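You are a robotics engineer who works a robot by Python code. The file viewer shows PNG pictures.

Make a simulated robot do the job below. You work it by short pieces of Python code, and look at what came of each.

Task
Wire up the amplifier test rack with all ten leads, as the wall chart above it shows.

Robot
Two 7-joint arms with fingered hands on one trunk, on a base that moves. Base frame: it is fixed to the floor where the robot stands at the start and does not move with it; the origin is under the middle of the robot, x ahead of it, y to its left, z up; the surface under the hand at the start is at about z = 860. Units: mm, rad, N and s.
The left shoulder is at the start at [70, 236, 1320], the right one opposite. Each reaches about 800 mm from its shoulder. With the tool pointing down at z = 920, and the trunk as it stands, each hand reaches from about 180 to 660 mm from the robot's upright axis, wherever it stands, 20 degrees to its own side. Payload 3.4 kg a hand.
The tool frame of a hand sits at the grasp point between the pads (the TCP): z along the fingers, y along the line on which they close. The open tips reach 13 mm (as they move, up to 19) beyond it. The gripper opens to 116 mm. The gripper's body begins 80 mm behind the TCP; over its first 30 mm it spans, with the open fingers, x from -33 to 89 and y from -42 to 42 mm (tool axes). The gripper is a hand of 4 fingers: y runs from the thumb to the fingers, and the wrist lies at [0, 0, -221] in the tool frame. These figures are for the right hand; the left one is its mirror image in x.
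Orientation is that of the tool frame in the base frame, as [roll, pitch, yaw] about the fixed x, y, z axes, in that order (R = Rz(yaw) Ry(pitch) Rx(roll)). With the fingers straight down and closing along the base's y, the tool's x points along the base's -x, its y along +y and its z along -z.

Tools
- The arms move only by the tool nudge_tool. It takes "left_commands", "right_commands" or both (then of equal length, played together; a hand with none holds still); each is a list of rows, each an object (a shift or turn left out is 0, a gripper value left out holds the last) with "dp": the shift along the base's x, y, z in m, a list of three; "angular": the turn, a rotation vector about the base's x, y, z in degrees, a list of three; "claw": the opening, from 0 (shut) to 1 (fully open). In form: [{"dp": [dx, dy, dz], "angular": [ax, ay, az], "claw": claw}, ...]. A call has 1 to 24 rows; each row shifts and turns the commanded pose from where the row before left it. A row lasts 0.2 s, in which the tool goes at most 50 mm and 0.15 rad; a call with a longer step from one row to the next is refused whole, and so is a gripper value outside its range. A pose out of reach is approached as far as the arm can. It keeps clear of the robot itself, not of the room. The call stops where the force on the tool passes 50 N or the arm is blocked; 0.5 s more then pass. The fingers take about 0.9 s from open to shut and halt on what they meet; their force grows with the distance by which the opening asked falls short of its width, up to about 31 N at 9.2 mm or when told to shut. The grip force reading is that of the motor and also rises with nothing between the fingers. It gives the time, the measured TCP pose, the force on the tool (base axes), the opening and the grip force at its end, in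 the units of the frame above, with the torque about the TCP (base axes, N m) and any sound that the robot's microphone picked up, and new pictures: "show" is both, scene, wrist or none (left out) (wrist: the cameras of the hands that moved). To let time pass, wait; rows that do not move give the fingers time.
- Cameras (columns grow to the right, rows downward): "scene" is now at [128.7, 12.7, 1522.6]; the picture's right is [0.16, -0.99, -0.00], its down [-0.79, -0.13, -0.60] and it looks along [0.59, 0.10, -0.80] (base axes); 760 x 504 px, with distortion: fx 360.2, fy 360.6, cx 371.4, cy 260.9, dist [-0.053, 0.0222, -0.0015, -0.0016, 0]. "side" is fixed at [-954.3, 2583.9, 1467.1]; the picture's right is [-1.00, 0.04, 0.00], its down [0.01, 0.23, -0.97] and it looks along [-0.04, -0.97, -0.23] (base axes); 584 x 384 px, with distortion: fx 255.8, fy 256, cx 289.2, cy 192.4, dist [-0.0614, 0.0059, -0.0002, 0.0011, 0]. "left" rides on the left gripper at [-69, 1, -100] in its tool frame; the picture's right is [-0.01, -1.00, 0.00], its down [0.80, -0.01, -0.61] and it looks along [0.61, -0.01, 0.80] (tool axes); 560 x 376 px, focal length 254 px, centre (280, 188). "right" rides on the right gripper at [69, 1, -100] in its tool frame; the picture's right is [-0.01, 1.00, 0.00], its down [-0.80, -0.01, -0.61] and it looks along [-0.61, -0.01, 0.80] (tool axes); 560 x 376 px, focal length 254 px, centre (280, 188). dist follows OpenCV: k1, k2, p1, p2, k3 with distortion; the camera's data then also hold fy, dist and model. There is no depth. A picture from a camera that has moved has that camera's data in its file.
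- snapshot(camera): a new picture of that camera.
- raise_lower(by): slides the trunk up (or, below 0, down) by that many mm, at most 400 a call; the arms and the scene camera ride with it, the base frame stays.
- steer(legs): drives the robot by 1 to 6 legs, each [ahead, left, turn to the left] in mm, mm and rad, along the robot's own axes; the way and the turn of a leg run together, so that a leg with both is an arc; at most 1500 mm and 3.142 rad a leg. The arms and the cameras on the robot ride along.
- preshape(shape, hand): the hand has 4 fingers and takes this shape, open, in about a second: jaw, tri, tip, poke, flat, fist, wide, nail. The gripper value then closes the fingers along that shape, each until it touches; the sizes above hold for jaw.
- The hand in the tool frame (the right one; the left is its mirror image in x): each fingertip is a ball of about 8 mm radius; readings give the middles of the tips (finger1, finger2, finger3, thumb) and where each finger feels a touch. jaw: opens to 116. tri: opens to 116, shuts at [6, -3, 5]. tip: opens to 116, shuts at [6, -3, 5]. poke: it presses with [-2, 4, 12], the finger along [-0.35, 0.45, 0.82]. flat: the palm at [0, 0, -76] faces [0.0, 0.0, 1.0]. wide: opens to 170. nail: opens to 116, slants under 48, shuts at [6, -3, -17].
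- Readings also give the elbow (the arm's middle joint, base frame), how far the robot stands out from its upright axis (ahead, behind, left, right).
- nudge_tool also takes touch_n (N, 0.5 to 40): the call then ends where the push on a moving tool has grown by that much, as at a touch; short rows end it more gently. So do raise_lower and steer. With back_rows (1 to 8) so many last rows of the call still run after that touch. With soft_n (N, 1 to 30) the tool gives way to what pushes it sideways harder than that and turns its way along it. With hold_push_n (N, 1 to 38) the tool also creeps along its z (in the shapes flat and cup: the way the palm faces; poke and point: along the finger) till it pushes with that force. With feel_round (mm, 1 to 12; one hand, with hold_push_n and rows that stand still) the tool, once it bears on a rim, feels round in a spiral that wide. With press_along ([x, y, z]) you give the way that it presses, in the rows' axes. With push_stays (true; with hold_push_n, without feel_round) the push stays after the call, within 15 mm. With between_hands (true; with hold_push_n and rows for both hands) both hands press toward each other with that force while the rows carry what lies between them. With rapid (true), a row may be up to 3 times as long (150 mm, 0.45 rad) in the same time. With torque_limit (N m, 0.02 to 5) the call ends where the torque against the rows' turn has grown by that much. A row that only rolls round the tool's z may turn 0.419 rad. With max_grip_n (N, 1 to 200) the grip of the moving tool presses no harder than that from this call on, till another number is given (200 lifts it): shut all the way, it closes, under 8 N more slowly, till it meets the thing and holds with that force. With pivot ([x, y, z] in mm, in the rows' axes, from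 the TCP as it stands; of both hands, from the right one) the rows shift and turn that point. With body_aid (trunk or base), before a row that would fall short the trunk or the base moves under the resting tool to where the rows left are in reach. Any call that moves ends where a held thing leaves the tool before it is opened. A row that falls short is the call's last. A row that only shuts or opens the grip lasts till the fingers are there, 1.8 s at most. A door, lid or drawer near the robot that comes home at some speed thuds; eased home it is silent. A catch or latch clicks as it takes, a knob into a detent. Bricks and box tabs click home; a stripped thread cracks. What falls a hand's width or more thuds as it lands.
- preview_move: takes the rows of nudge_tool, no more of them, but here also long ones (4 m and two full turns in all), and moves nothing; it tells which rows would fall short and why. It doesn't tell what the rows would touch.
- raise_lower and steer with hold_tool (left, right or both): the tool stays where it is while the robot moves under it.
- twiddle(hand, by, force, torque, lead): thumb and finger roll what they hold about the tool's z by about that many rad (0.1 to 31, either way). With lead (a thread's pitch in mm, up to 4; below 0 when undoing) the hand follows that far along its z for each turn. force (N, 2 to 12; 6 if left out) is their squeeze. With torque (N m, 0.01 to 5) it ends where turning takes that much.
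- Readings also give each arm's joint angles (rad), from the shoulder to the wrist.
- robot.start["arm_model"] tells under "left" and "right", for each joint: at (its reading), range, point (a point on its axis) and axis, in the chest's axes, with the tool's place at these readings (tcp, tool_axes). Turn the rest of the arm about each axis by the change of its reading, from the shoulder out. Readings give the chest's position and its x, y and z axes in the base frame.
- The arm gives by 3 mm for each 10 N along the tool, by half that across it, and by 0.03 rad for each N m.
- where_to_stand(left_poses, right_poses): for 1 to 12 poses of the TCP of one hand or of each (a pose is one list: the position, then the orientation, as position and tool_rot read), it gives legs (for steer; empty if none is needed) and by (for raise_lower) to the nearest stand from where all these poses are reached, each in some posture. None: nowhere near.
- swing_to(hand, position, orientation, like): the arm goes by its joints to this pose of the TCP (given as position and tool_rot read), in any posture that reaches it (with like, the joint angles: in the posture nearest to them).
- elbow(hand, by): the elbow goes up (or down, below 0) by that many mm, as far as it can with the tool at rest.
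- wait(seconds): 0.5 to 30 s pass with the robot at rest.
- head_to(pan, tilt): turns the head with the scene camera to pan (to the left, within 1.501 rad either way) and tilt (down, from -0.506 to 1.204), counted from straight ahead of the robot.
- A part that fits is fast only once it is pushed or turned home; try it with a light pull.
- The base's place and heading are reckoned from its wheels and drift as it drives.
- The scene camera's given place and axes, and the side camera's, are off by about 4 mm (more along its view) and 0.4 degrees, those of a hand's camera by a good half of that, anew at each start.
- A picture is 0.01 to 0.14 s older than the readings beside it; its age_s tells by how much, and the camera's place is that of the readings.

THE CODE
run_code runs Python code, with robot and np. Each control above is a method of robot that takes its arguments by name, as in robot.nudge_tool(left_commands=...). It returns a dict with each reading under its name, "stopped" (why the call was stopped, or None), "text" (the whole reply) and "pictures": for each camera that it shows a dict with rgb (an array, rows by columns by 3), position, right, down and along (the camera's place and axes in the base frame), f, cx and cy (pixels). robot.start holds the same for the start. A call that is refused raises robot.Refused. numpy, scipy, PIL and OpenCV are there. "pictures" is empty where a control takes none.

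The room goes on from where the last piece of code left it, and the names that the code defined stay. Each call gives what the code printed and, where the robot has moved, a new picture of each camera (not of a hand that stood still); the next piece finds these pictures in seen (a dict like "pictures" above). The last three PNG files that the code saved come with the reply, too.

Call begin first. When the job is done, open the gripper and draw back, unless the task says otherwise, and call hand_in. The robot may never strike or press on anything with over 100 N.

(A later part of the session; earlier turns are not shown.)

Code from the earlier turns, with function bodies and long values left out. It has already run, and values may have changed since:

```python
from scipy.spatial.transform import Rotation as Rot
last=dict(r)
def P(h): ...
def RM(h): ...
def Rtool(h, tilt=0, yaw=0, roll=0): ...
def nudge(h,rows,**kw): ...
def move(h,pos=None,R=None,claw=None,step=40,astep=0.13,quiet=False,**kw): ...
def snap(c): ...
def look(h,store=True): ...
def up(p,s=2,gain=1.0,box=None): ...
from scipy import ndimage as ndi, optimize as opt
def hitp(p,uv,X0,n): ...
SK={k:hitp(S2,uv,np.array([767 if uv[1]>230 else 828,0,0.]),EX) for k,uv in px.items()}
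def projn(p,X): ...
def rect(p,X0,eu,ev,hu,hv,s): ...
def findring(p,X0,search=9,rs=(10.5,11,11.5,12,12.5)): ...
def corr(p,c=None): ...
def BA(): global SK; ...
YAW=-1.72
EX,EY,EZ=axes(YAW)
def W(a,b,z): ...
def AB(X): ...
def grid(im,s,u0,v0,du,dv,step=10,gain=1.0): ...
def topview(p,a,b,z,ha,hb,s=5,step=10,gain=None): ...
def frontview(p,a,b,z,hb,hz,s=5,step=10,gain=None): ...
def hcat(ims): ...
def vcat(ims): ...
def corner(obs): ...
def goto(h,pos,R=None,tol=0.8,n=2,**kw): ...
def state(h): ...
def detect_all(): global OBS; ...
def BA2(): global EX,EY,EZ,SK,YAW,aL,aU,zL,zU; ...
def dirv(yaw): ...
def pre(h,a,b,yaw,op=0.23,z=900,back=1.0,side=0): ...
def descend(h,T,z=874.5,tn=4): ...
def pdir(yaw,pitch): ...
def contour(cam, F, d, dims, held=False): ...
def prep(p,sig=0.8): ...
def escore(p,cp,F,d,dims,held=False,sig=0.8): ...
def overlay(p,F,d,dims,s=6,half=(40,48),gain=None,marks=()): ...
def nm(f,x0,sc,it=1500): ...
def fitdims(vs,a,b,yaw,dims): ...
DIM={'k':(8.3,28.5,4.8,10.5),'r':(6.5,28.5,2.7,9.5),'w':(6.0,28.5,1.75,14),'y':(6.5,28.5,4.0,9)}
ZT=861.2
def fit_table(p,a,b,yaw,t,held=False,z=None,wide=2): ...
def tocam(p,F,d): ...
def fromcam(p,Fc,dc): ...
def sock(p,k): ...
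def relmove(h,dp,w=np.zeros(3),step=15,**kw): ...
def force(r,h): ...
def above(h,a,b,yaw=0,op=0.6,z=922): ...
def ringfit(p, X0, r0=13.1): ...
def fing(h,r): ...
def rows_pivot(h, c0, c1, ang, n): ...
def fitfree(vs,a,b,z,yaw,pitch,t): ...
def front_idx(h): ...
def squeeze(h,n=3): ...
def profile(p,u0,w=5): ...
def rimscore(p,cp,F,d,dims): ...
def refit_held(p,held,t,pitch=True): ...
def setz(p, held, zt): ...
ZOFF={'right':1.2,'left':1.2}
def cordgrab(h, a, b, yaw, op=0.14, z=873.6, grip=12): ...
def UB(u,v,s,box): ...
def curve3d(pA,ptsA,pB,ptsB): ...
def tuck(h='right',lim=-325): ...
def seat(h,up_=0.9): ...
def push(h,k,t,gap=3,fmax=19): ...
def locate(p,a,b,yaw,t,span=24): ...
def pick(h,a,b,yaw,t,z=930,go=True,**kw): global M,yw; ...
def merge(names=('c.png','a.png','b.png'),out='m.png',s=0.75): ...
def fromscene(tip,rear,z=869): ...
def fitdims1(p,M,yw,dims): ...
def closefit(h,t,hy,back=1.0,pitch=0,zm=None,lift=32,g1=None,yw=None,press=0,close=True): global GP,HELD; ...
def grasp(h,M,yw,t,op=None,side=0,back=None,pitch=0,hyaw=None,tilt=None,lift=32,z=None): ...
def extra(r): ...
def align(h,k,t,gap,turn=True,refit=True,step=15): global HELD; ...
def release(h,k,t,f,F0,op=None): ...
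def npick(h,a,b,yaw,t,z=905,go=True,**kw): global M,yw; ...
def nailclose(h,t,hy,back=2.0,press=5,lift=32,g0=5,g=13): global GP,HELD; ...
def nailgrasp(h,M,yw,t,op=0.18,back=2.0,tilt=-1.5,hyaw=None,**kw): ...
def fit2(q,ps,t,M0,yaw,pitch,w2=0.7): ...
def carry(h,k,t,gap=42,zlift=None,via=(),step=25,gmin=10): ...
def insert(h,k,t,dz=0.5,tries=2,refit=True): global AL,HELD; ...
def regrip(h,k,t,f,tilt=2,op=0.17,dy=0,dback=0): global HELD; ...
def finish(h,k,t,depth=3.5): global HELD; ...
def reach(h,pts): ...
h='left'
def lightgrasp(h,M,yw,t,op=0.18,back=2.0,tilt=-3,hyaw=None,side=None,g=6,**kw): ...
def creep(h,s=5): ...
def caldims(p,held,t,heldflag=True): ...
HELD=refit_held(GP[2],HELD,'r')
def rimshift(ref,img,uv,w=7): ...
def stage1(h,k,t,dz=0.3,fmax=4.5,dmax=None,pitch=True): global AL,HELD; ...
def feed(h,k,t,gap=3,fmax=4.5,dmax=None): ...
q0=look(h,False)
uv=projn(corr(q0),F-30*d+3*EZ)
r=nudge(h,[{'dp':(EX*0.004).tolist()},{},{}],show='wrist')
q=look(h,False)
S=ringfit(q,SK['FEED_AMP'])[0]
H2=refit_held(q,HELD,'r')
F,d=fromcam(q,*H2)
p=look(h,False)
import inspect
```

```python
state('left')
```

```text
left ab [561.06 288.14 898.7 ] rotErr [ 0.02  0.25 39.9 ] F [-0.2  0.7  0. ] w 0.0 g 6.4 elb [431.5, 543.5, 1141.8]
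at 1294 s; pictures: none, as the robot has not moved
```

```python
ps=snap('scene'); pl=look('left',False)
from PIL import Image
Image.fromarray(ps['rgb']).resize((1520,1008),Image.LANCZOS).save('a.png')
Image.fromarray(pl['rgb']).resize((1120,752),Image.LANCZOS).save('b.png')
state('left'); print(last['left_tips'] if 'left_tips' in last else list(last.keys()))
```

```text
left ab [561.06 288.14 898.7 ] rotErr [ 0.02  0.25 39.9 ] F [ 0.7  0.2 -0.3] w 0.0 g 6.1 elb [431.5, 543.5, 1141.8] 
['stopped', 'text', 'time_s', 'left_position', 'left_tool_rot', 'left_wrist_force', 'left_torque', 'left_width', 'left_grip_force', 'left_shape', 'left_fingertips', 'left_joint angles', 'left_elbow', 'right_position', 'right_tool_rot', 'right_wrist_force', 'right_torque', 'right_width', 'right_grip_force', 'right_shape', 'right_fingertips', 'right_joint angles', 'right_elbow', 'trunk travel left (down, up)', 'robot x, y, heading', 'stands out', 'chest position', 'chest axes', 'head pan, tilt', 'pictures', "left joints allow a turn about the tool's z of", "right joints allow a turn about the tool's z of", 'left_mean force', 'right_mean force', 'left hand out of reach, approached as far as the arm can', 'left_touch', 'stopped in row 12 (left hand)', 'stopped in row 13 (right hand)', 'right_touch', 'stopped in row 8 (right hand)', 'right hand out of reach, approached as far as the arm can', 'heard', 'stopped in row 6 (right hand)', 'stopped in row 10 (right hand)', 'stopped in row 7 (right hand)', 'stopped in row 8 (left hand)', 'stopped in row 7 (left hand)', 'stopped in row 6 (left hand)', 'stopped in row 5 (left hand)']
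at 1295 s; pictures: scene, side, a.png, b.png
```

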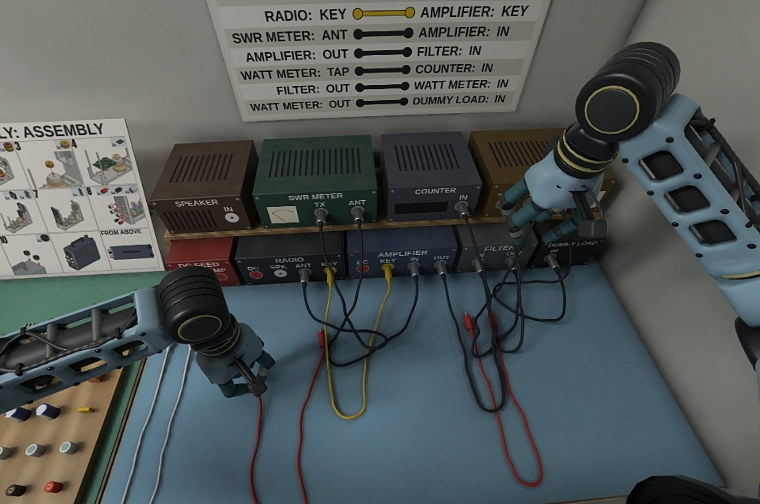

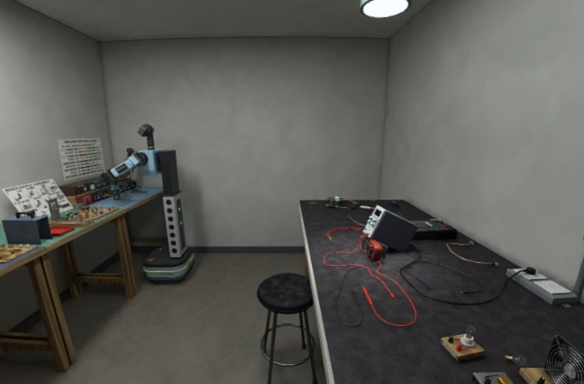

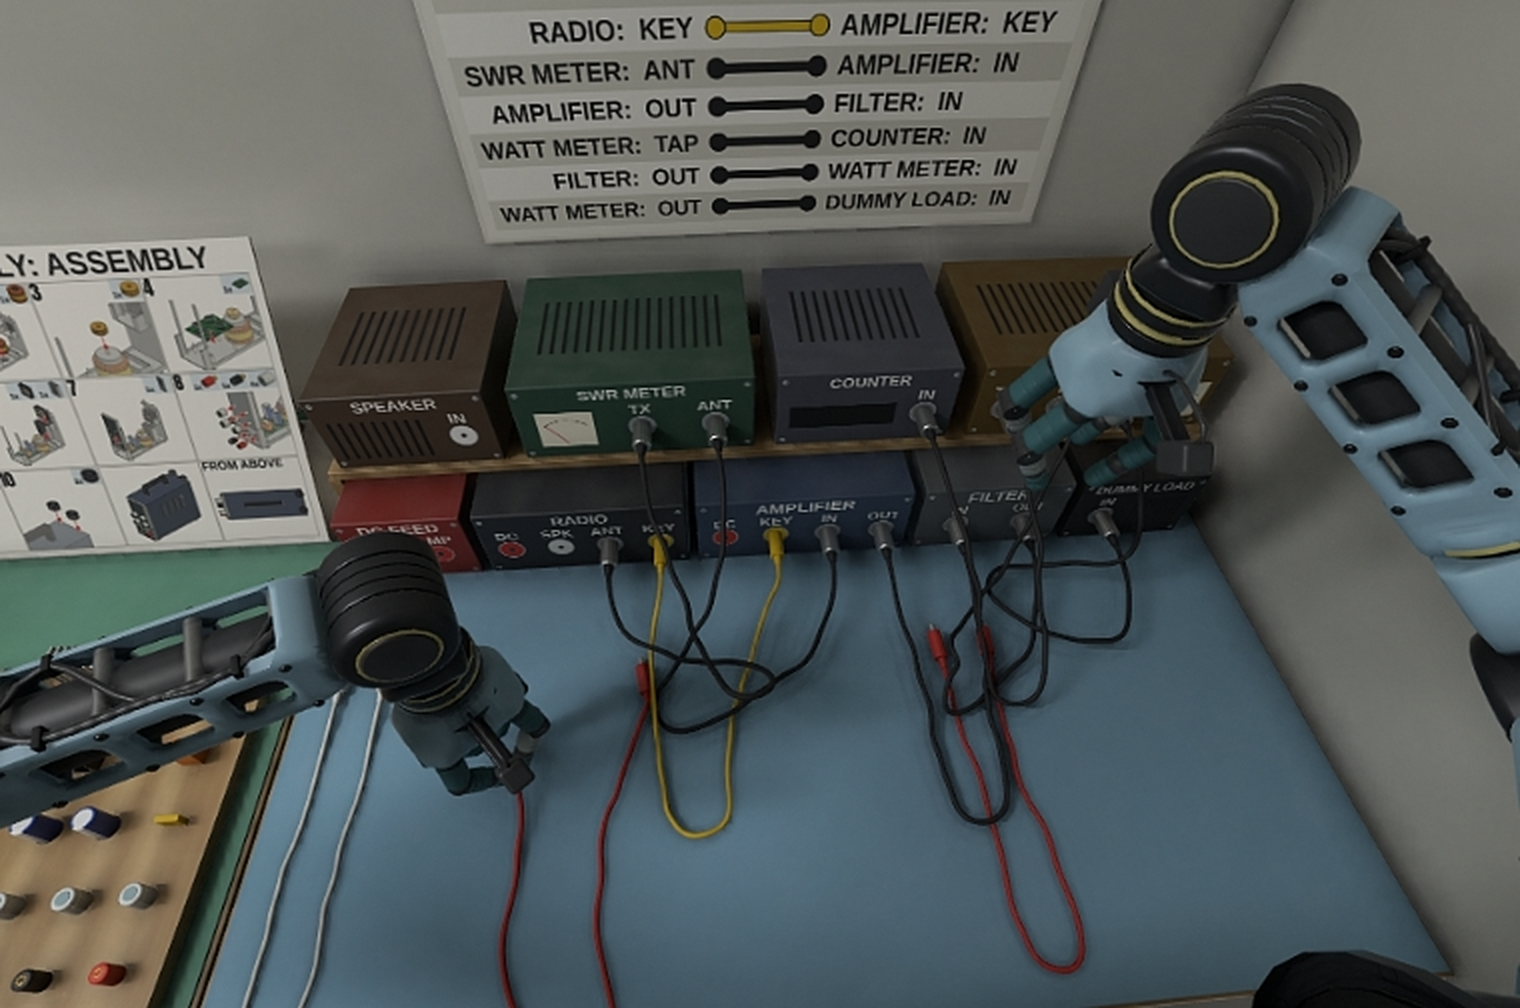

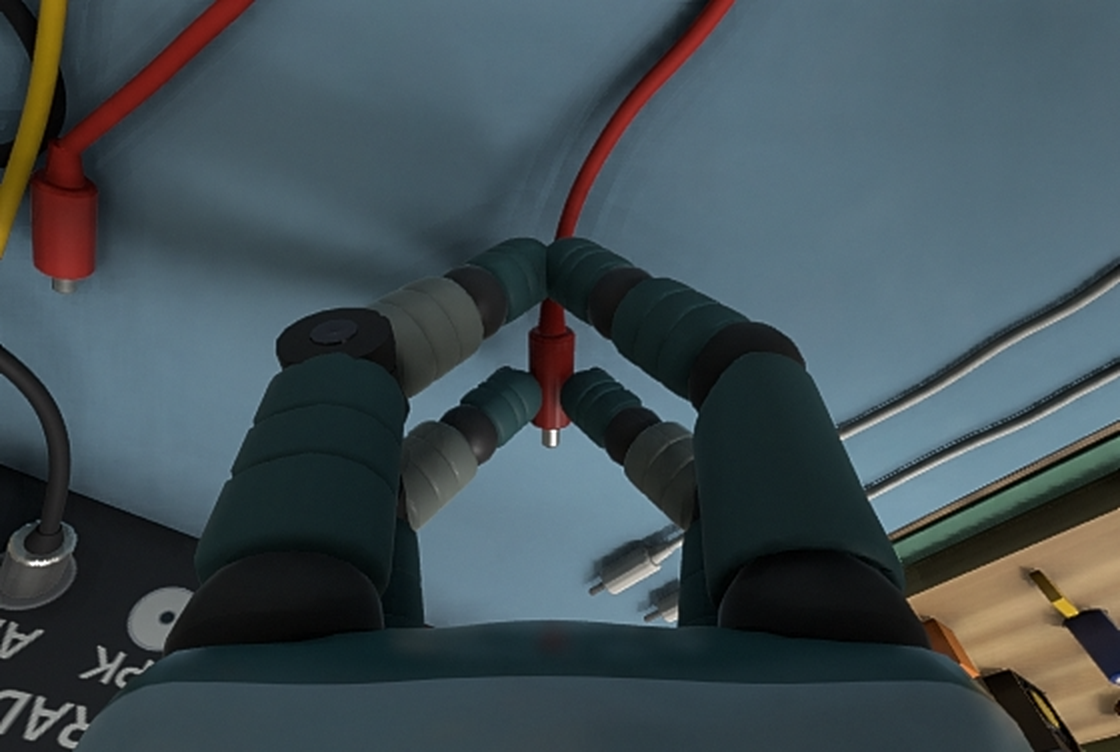

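```python
h='left'
print(last['head pan, tilt'])
move(h,W(585,335,900),Rtool(h,-3,YAW+5),step=15)
r=descend(h,W(585,335,900),873.5,3)
g0=look(h,False)
nudge(h,[{'claw':0.18},{},{}])
g1=look(h,False)
M,yw,I=locate(g1,585+19-4,335,5,'r')
hcat([up(g0,2,1.3,(150,70,410,310)),up(g1,2,1.3,(150,70,410,310)),I]).save('a.png')
state(h)
```

```text
[-0.101, 0.902]
left p [596.  319.7 899.1] F [-0.5 -0.5 -1. ] w 0.0 g 6.6 stop None
left ab [584.7  334.76 878.3 ] rotErr [-0.42  2.97  5.19] F [0.4 0.  1.3] w 0.0 g 4.9 elb [424.7, 559.4, 1164.0] stopped in row 7 (left hand): the force on the tool changed by as much as was asked; the commanded pose now lies on the row's line, as far along as the tool got
plug mid [600.1  336.74 867.52] yaw 10.9 score 1.22
left ab [583.93 333.83 878.6 ] rotErr [-0.37  2.92  5.19] F [-0.7  0.7 -1. ] w 21.6 g 0.0 elb [424.7, 559.4, 1164.0]
at 1302 s; pictures: scene, left, side, a.png
```

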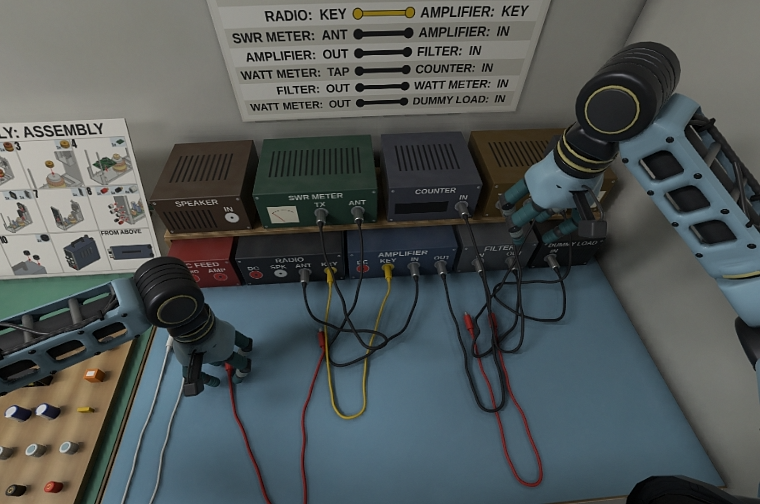

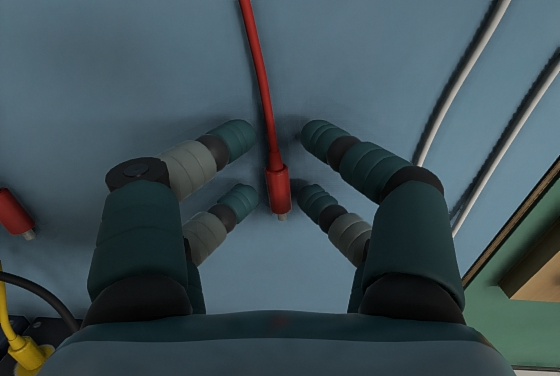

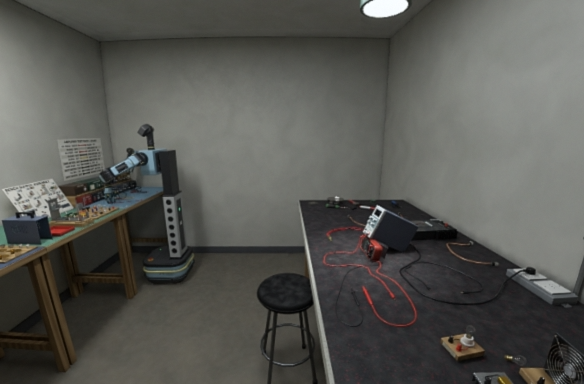

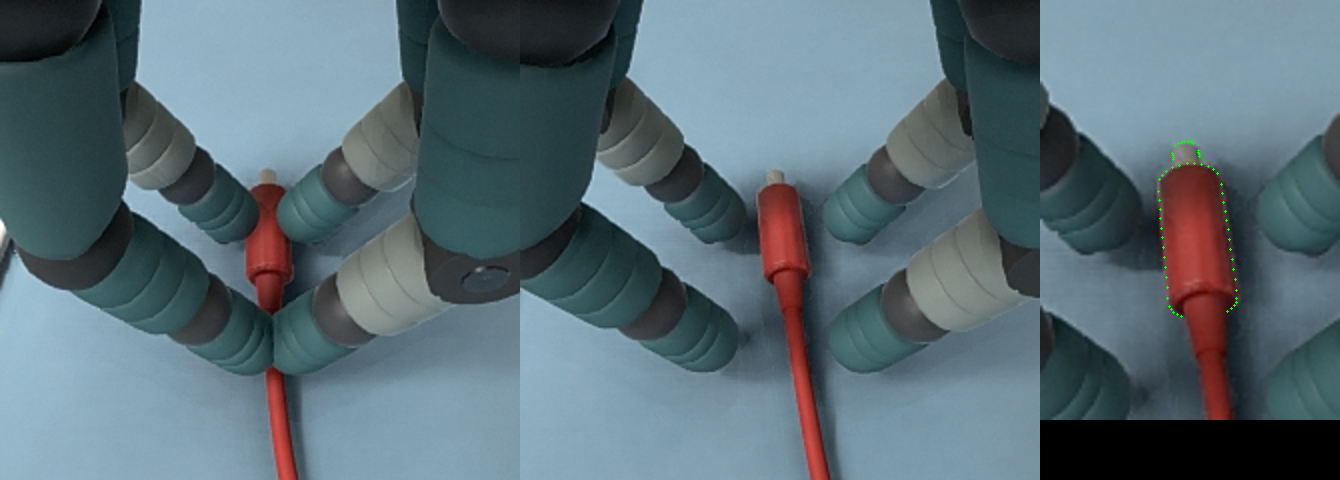

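```python
print(ZOFF)
topview(g1,560,400,863,80,80,5).save('a.png')
```

```text
{'right': 1.2, 'left': 1.2}
at 1302 s; pictures: a.png
```

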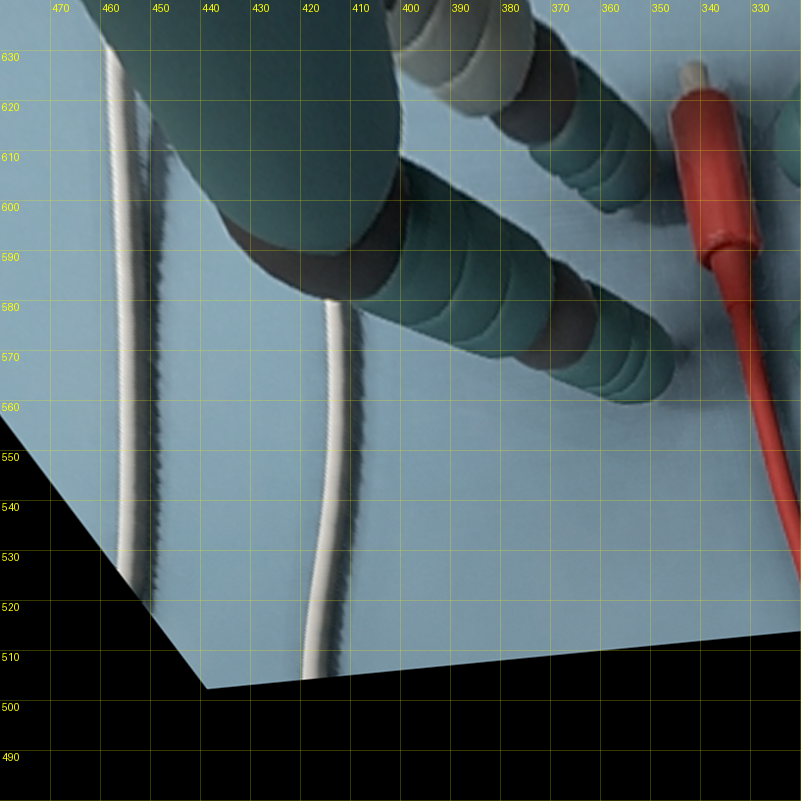

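```python
nudge(h,[{'dp':[0,0,0.015]}])
ok=lightgrasp(h,M,yw,'r',back=2.0,lift=14); print(ok)
def pinchpt(h):
    sx=-19. if h=='right' else 19.
    tp=np.array(last[h+'_fingertips'])
    return P(h)+RM(h)@np.array([sx,0,4.5])
if ok:
    R=Rtool(h,-3,YAW+15)
    p=look(h,False);F,d=fromcam(p,*HELD);mt=(F-15.5*d-p['tcp'])@p['Rt'];print(mt)
    T=W(557,413.3,882)-R@mt
    move(h,T,R,step=15)
    q=look(h,False);F,d=fromcam(q,*HELD);print(AB(F-14.2*d))
    hcat([overlay(q,F,d,DIM['r'],4),topview(q,540,413,863,60,40,4)]).save('b.png')
```

```text
left ab [578.3  331.17 877.  ] rotErr [-0.12  3.21 10.91] F [-0.6  0.1  0.4] w 21.6 g 0.1 elb [420.8, 553.5, 1158.0] 
  pressed z 875.2 [None, [23.3, 20.2, 13.7], [23.4, -19.3, 13.8], None]
  mid in tool [24.66  2.43  6.49] yaw in hand -0.8 score 1.19 grip 6.3
  front gap 20.1 mid 0.8 z 4.6 | rear gap 12.2 | contacts [19.12  6.05  7.95 17.73 -3.05  8.3 ] 4
  shift on lifting 2 -3 grip 5.1
False
at 1314 s; pictures: scene, left, side, a.png
```

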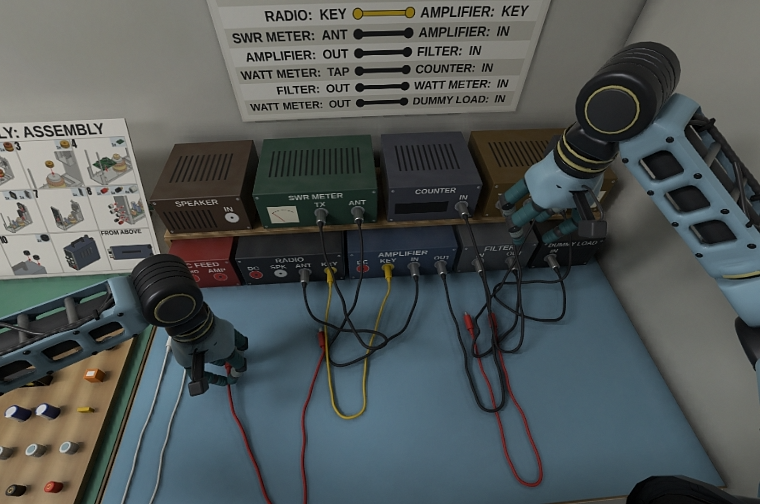

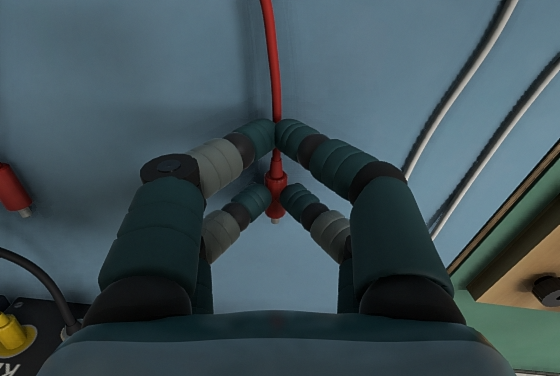

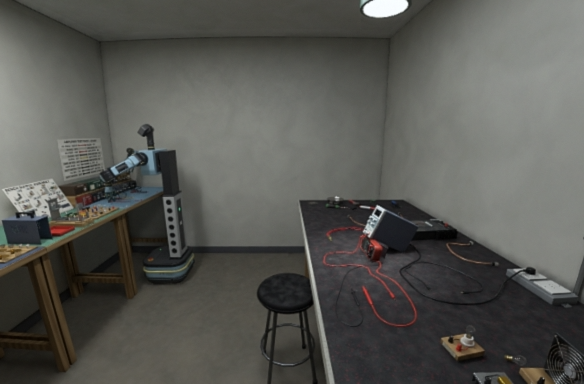

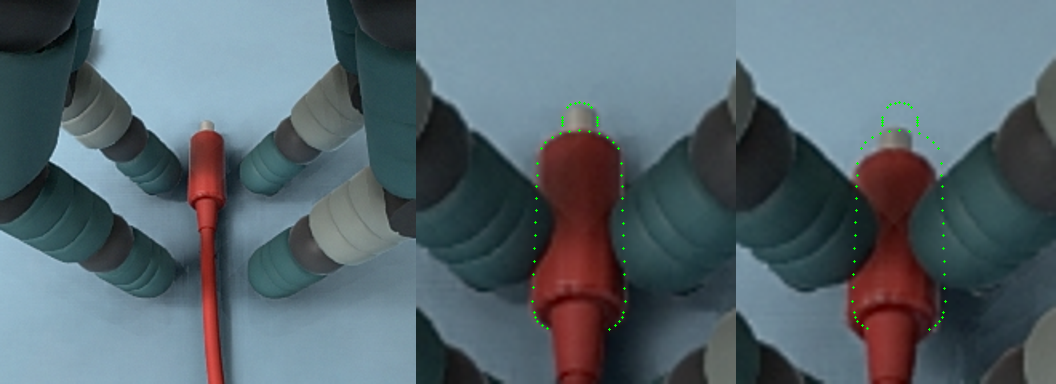

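```python
T=P(h).copy(); r=descend(h,T,877,2.5)
nudge(h,[{'claw':0.18},{}]); g1=look(h,False)
pp=AB(pinchpt(h)); M,yw,I=locate(g1,pp[0]+3,pp[1],10,'r'); I.save('c.png')
nudge(h,[{'dp':[0,0,0.006]}])
def lightgrasp2(h,M,yw,t,op=0.16,back=0.0,tilt=-3,hyaw=None,side=None,g=5,**kw):
    hy=yw if hyaw is None else hyaw; side=(-1.0 if h=='left' else -0.7) if side is None else side
    d=dirv(hy);R=Rtool(h,tilt,YAW+hy);fx=np.array([-19. if h=='right' else 19.,0,4.5])
    T=W(M[0],M[1],872.5)-back*d+side*np.cross(EZ,d)-R@fx;zt=T[2]
    move(h,np.array([T[0],T[1],zt+7]),R,claw=op,step=10,quiet=True)
    r=descend(h,T,zt,3)
    if r['stopped'] and P(h)[2]>zt+2.5:
        print('BLOCKED'); up(look(h,False),3,1.5,(100,100,460,376)).save('a.png'); return False
    return nailclose(h,t,hy,back,g0=None,g=g,**kw)
ok=lightgrasp2(h,M,yw,'r',back=-1.0,lift=12); print(ok)
```

```text
left ab [578.71 330.98 878.8 ] rotErr [-0.16  2.81 10.79] F [-0.9  0.6  1.3] w 0.2 g 5.4 elb [422.7, 556.0, 1159.9] stopped in row 3 (left hand): the force on the tool changed by as much as was asked; the commanded pose now lies on the row's line, as far along as the tool got
plug mid [600.09 336.49 867.52] yaw 11.7 score 1.2
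left ab [583.8  331.33 878.5 ] rotErr [-0.14  3.15 11.94] F [ 1.3 -0.2 -0.2] w 18.7 g 0.0 elb [424.4, 555.4, 1159.3] 
  pressed z 874.5 [None, [24.0, 18.5, 13.7], [22.6, -18.9, 14.1], None]
  mid in tool [17.27 -2.52  7.15] yaw in hand 3.4 score 1.18 grip 4.9
  front gap 24.1 mid -2.0 z 4.5 | rear gap 11.6 | contacts [18.12  5.    6.88 18.9  -7.15  5.23] 4
  shift on lifting 0 0 grip 5.3
True
at 1331 s; pictures: scene, left, side, c.png, a.png
```

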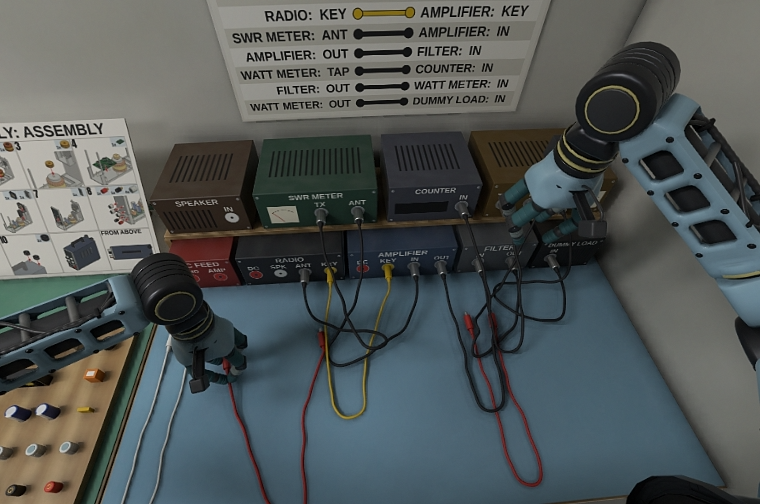

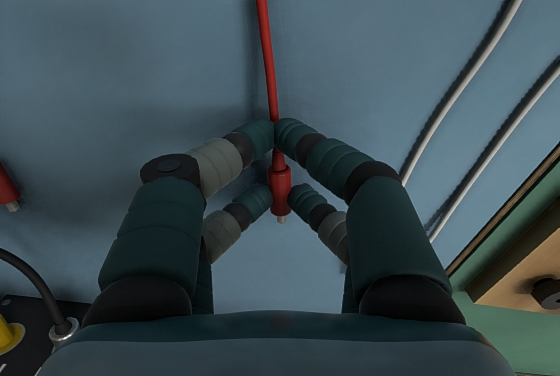

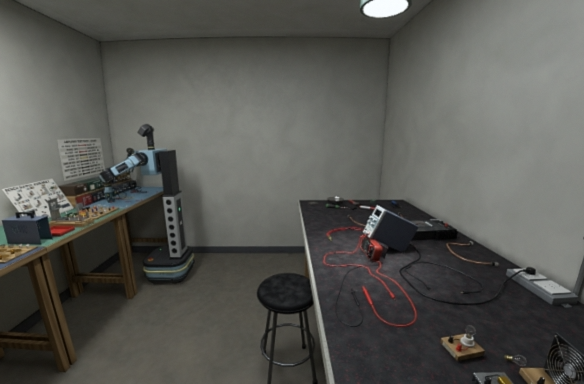

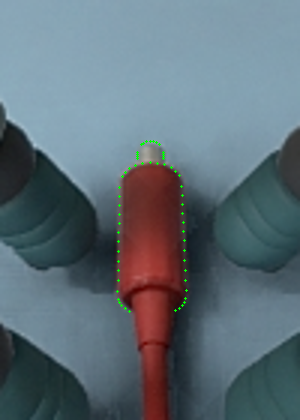

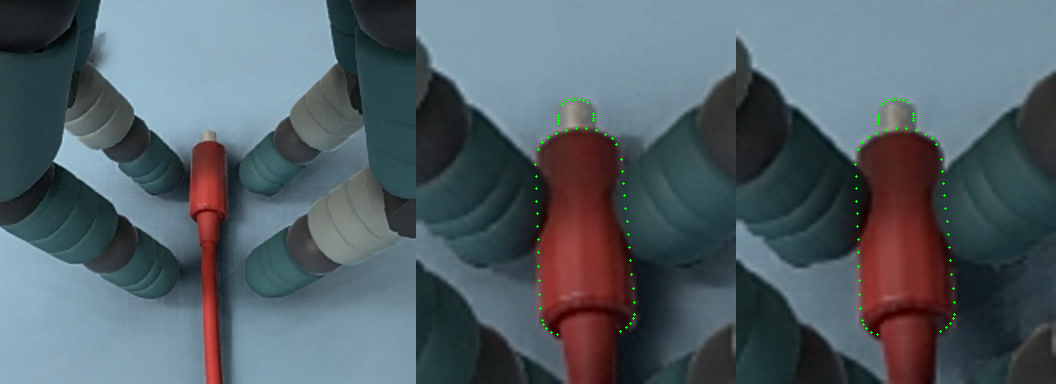

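```python
R=Rtool(h,-2,YAW+12)
p=look(h,False);F,d=fromcam(p,*HELD);mt=(F-16*d-p['tcp'])@p['Rt'];print(mt)
T=W(557,413.3,880)-R@mt
move(h,T,R,step=15)
q=look(h,False);F,d=fromcam(q,*HELD);print(AB(F-16*d)); squeeze(h,2)
hcat([overlay(q,F,d,DIM['r'],4),topview(q,550,413,863,80,40,4)]).save('b.png')
```

```text
[16.64 -1.69  7.41]
left p [551.7 391.3 889.6] F [-0.1 -0.8 -0.1] w 0.2 g 5.4 stop None
[555.5  413.67 880.93]
  front gap 21.6 mid -1.5 z 5.0 | rear gap 11.6 | contacts [18.3   4.3   7.5  18.8  -5.65  7.15] 2
at 1341 s; pictures: scene, left, side, b.png
```

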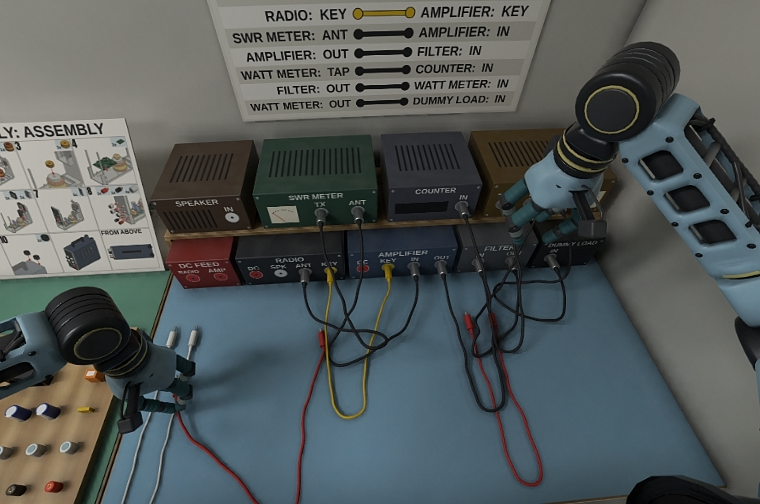

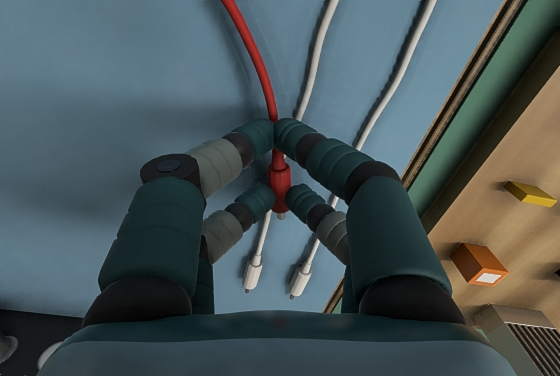

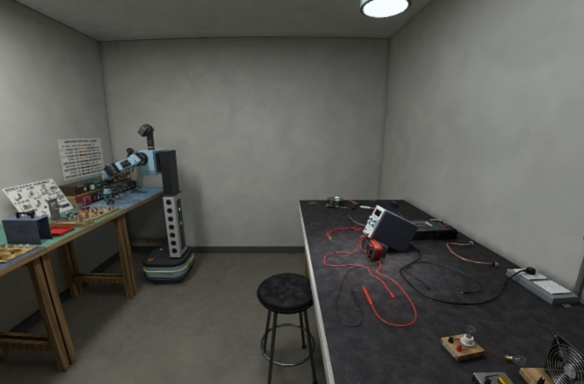

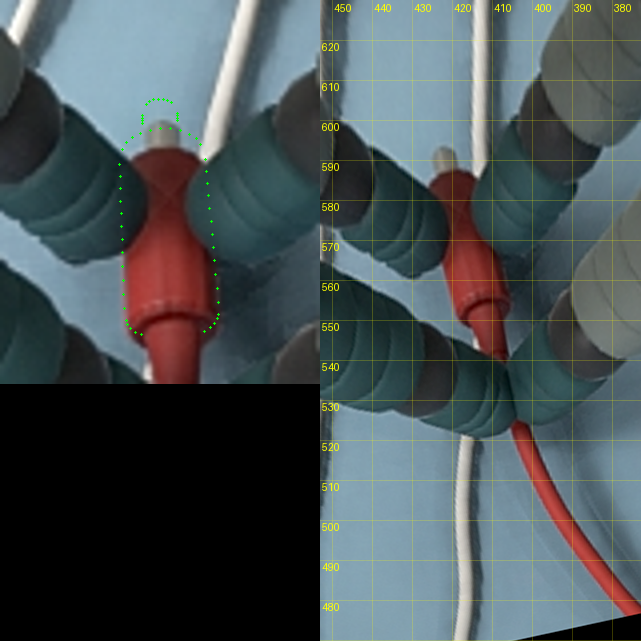

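```python
T=P(h).copy(); r=descend(h,T,877,2.5); g0=look(h,False); squeeze(h,2)
nudge(h,[{'claw':0.125},{}]); g1=look(h,False); print(np.array(last[h+'_fingertips']))
T=P(h).copy()-3*dirv(12); r=descend(h,T,875.5,2.5); g2=look(h,False); print(np.array(last[h+'_fingertips']))
hcat([up(g,3,1.3,(205,110,355,290)) for g in (g0,g1,g2)]).save('a.png')
```

```text
left ab [540.09 409.28 881.  ] rotErr [-0.35  1.99 11.83] F [0.3 0.7 1.9] w 0.2 g 4.6 elb [353.5, 598.8, 1204.3] stopped in row 3 (left hand): the force on the tool changed by as much as was asked; the commanded pose now lies on the row's line, as far along as the tool got
  front gap 21.1 mid -1.6 z 3.7 | rear gap 11.6 | contacts [18.4   2.65  6.95 19.   -6.1   7.15] 2
[[-19.5  15.3   4.2]
 [ 19.5  15.8   4.3]
 [ 19.2 -15.8   3.5]
 [-19.1 -16.1   4.2]]
left ab [537.   408.68 875.1 ] rotErr [-0.29  1.94 11.89] F [ 0.4 -0.5 -0.6] w 16.7 g 0.0 elb [353.7, 600.5, 1199.9] 
[[-19.5  15.3   4.2]
 [ 19.5  15.8   4.3]
 [ 19.2 -15.8   3.5]
 [-19.1 -16.1   4.2]]
at 1349 s; pictures: scene, left, side, a.png
```

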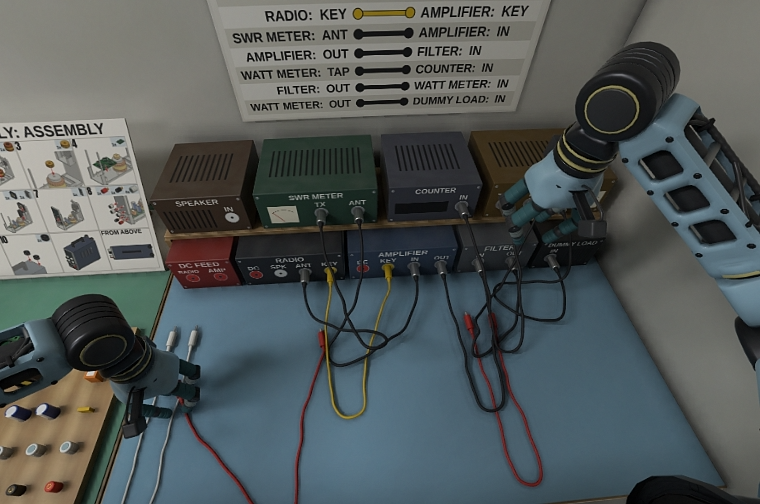

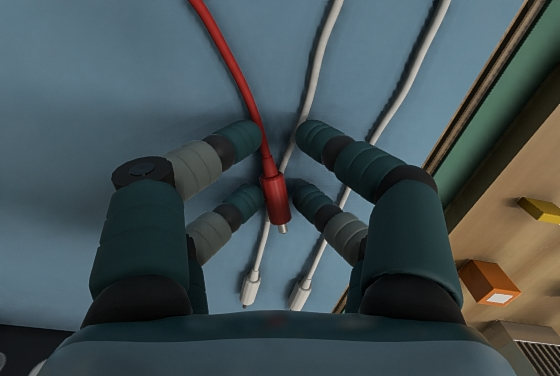

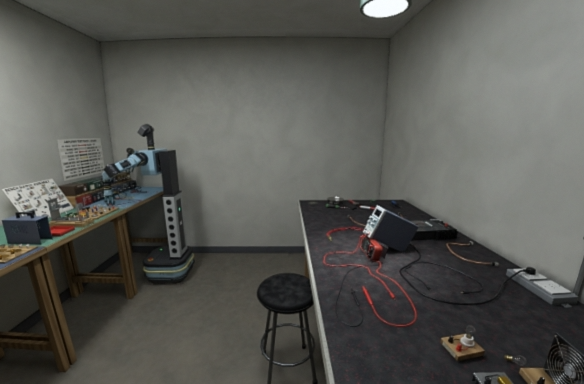

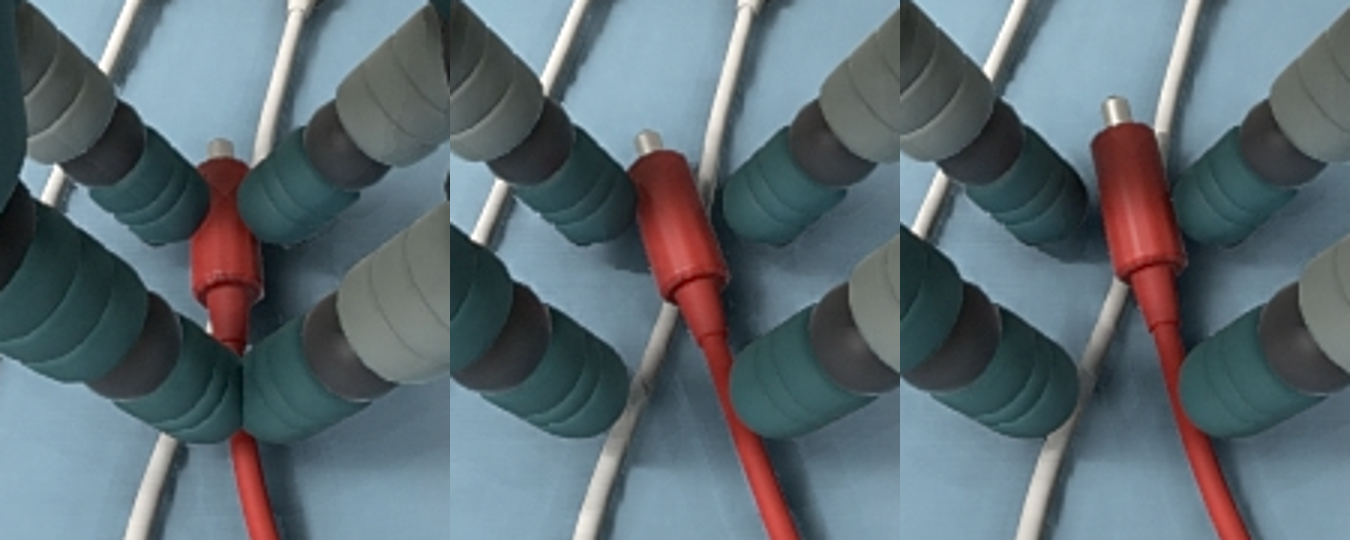

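```python
ok=closefit(h,'r',12,back=3,zm=ZT+9.4,lift=24,g1=g2,yw=20); print(ok); state(h)
```

```text
mid in tool [25.79 -1.94  5.04] yaw in hand -2.9 score 1.16 grip 31.3
  front gap 19.9 mid -0.8 z 3.7 | rear gap 8.7 | contacts [19.02  4.88  3.95 18.   -6.98  3.8 ] 4
  z by touch 5.9 grip 31.5
  shift on lifting (0, 0)
  refit [-0.42 -0.34 -0.08  0.  ] 1.289 1.315 pitch -0.0
True
left ab [537.25 407.19 899.5 ] rotErr [-0.36  2.1  11.89] F [-0.6 -0.9  0.4] w 0.0 g 31.5 elb [350.8, 602.9, 1208.6]
at 1355 s; pictures: scene, left, side, a.png
```

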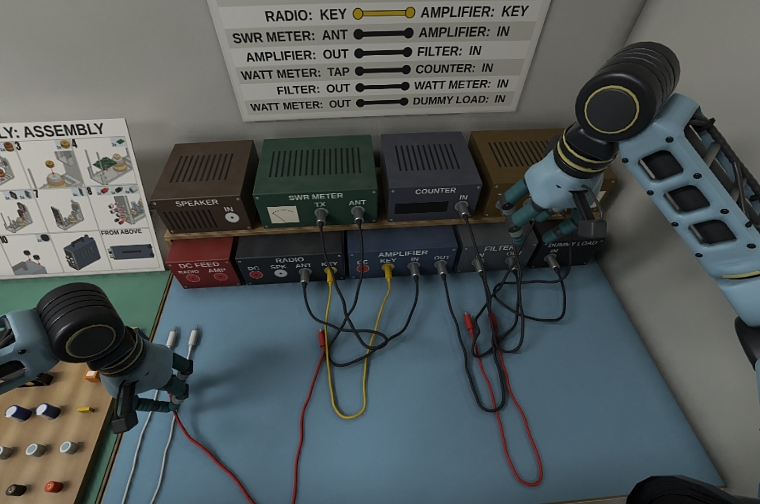

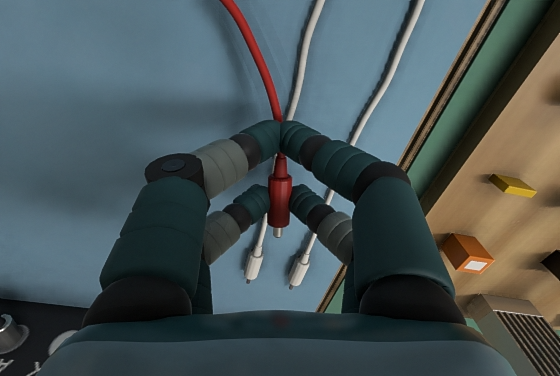

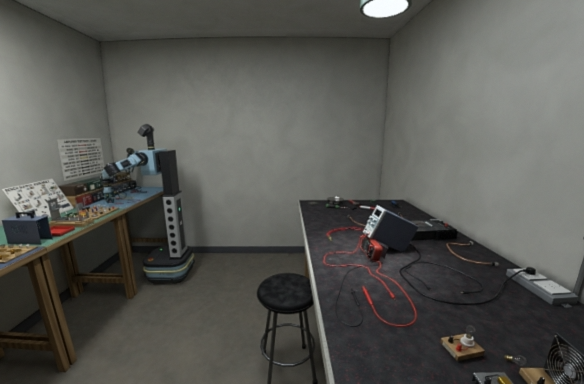

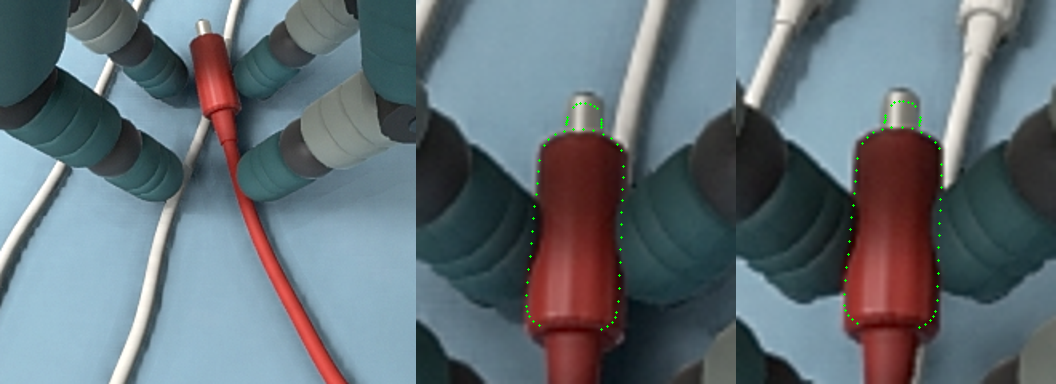

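```python
def pitchfit(p,held,t,zt=None,ps=range(-24,25,4)):
    cp=corr(p);dims=DIM[t];zt_=p['Rt'][:,2]
    if zt is not None: held=setz(p,held,zt)
    F,d=fromcam(p,*held);s=np.cross(d,zt_);s/=np.linalg.norm(s);M=F-14.2*d;dh=np.cross(zt_,s);dh*=np.sign(dh@d);out=[]
    for pt in ps:
        def mk(x):
            d2=Rot.from_rotvec(-zt_*np.radians(x[2])).apply(dh*np.cos(np.radians(pt))-zt_*np.sin(np.radians(pt))); return M+x[0]*dh+x[1]*s+14.2*d2,d2
        best=None
        for x0 in(-1.5,0,1.5):
            r=nm(lambda x:-escore(p,cp,*mk(x),dims,True),[x0,0,0],[.7,.5,1.5],120)
            if best is None or r.fun<best.fun: best=r
        out.append((-best.fun,pt,mk(best.x)))
    print('  pitch scores',' '.join('%d:%.3f'%(o[1],o[0]) for o in out))
    b=max(out,key=lambda o:o[0]); return tocam(p,*b[2]),b[1]
p=look(h,False)
H2,pt=pitchfit(p,HELD,'r',zt=3.0); F,d=fromcam(p,*H2); print(pt,(F-14.2*d-p['tcp'])@p['Rt'],d@p['Rt'])
hcat([overlay(p,F,d,DIM['r'],8,half=(28,45)),up(p,8,1.3,(252,105,308,225))]).save('a.png')
```

```text
  pitch scores -24:1.145 -20:1.215 -16:1.232 -12:1.241 -8:1.292 -4:1.315 0:1.334 4:1.362 8:1.426 12:1.452 16:1.439 20:1.377 24:1.294
12 [21.41 -1.18  3.  ] [ 0.98  0.03 -0.21]
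at 1356 s; pictures: scene, side, a.png
```

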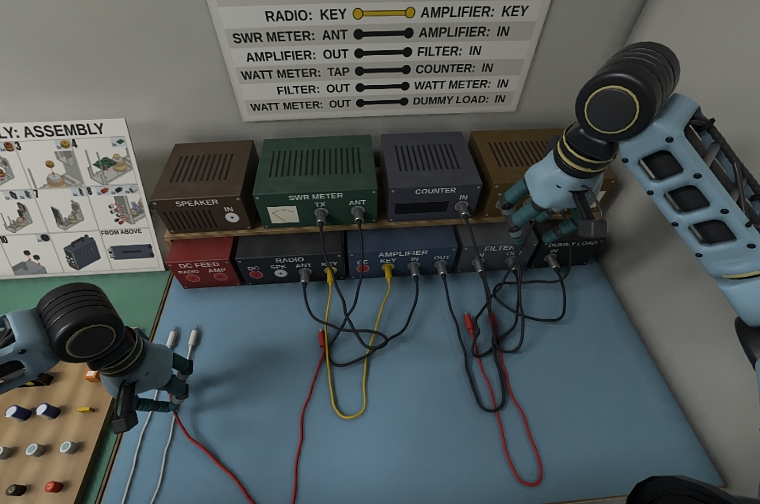

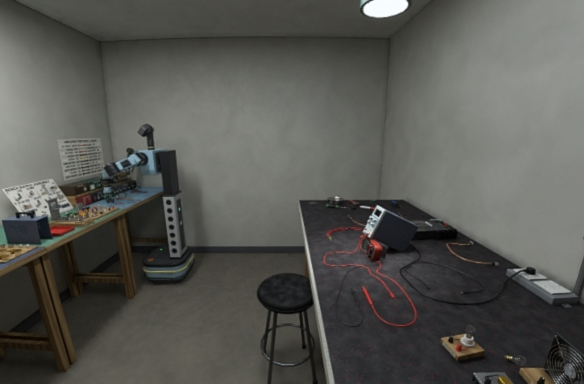

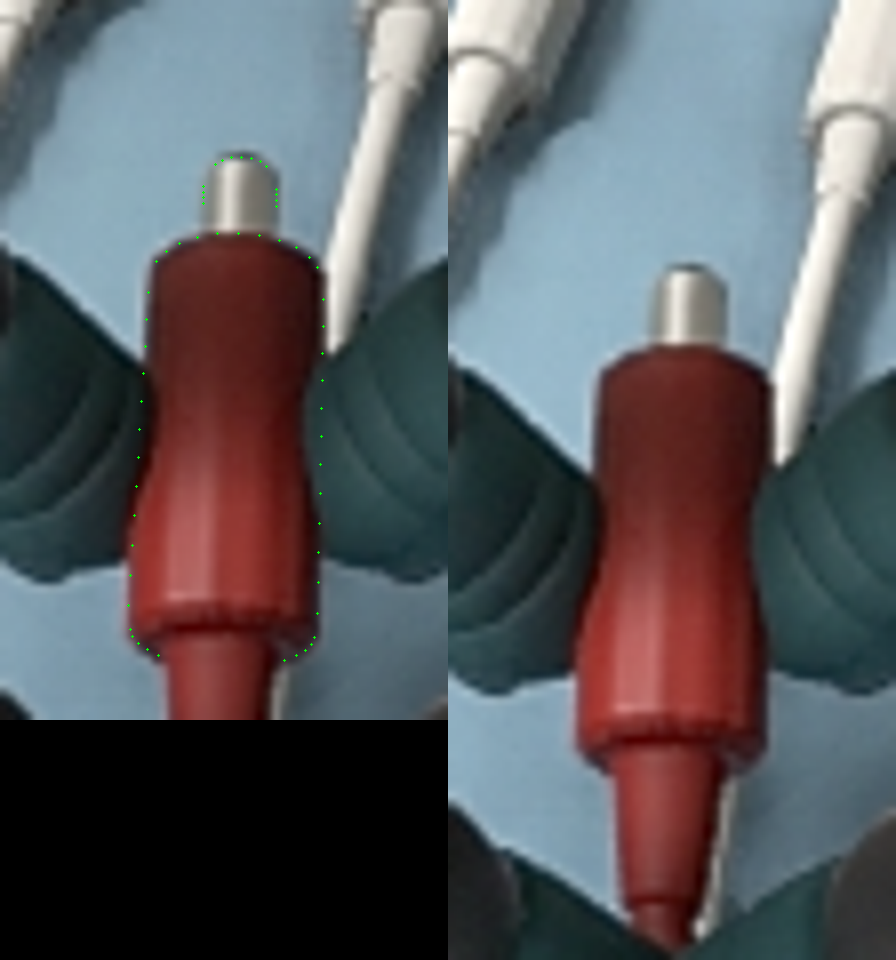

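```python
HELD=H2
def cordline(p,a0,a1,b,hw=8,z=ZT+1.8,col='w',n=None):
    cp=corr(p);out=[]
    im=p['rgb'].astype(float)
    ch=im.min(2)*1.0+ (im[...,0]-im[...,2]) if col=='w' else (im[...,0]-im[...,1] if col=='r' else (im[...,0]-im[...,2] if col=='y' else -im.mean(2)))
    for a in np.arange(a0,a1+1,5.):
        bs=np.arange(b-hw,b+hw,0.25);uv=projn(cp,np.array([W(a,x,z) for x in bs]))
        v=ndi.map_coordinates(ch,uv.T[::-1],order=1);v=v-np.median(v);m=v>0.5*v.max()
        out.append((a,(bs*v*m).sum()/(v*m).sum(),v.max()))
    return np.array(out)
print(np.round(cordline(p,490,620,414),1).T)
F,d=fromcam(p,*HELD); print(AB(F),AB(F-26*d))
topview(p,550,413,863,80,40,4).save('b.png')
```

```text
[[490.  495.  500.  505.  510.  515.  520.  525.  530.  535.  540.  545.  550.  555.  560.  565.  570.  575.  580.  585.  590.  595.  600.  605.  610.  615.
  620. ]
 [410.8 411.2 411.8 411.9 411.9 411.8 411.5 406.7 413.4 415.2 421.5 410.5 413.6 414.7 415.5 419.7 418.7 419.4 419.1 418.9 419.2 419.5 411.3 411.8 412.2 412.2
  412.1]
 [128.4 129.9 128.7 128.4 117.6 127.3 116.1  54.8  12.4   7.8   8.5  41.5  32.1  40.9  38.9  54.7  30.7  35.   32.3  34.   30.1  27.  130.2 137.9 132.1 140.7
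  138.8]]
[571.6  415.19 898.14] [546.39 410.66 893.68]
at 1356 s; pictures: b.png
```

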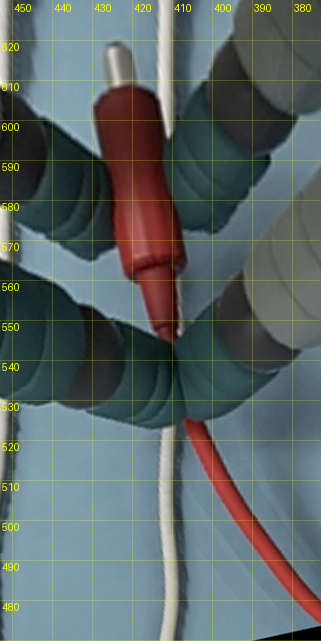

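```python
move(h,P(h)-1.0*EY+(882-P(h)[2])*EZ,None,step=8,quiet=True)
r=nudge(h,[{},{},{}]);F0=force(r,h);ims=[]
for i in range(9):
    r=nudge(h,[{'dp':[0,0,-0.0012]},{},{}]);Fm=force(r,h)-F0
    print(round(P(h)[2],1),np.round(Fm,1),last[h+'_grip_force'])
    if Fm[2]>7 or P(h)[2]<875.2: break
q=look(h,False)
relmove(h,20*EZ)
p=look(h,False);c,gap=squeeze(h,4)
H2,pt=pitchfit(p,HELD,'r',zt=3.5,ps=range(-12,21,3)); F,d=fromcam(p,*H2); print(pt,(F-14.2*d-p['tcp'])@p['Rt'],d@p['Rt'])
hcat([up(q,8,1.3,(252,125,308,215)),overlay(p,F,d,DIM['r'],8,half=(28,45)),up(p,8,1.3,(252,125,308,215))]).save('a.png')
```

```text
880.2 [-0.5  0.5 -0.7] 30.9
879.8 [-0.5  0.3 -0.4] 31.3
879.0 [-0.1  0.2 -0.2] 30.9
875.9 [-0.5  0.4 -0.1] 30.5
875.6 [-0.5 -0.2  0.6] 30.8
875.7 [-0.4  0.3  2.9] 31.1
875.4 [-1.   1.1  5.9] 31.3
875.2 [-2.5  1.7  8.4] 31.4
  front gap 19.9 mid -0.8 z 3.7 | rear gap 8.9 | contacts [19.1   4.78  3.87 17.98 -7.05  4.15] 4
  pitch scores -12:1.185 -9:1.218 -6:1.239 -3:1.248 0:1.261 3:1.277 6:1.312 9:1.342 12:1.353 15:1.352 18:1.342
12 [21.75 -1.44  3.5 ] [ 0.98  0.03 -0.21]
at 1369 s; pictures: scene, left, side, a.png
```

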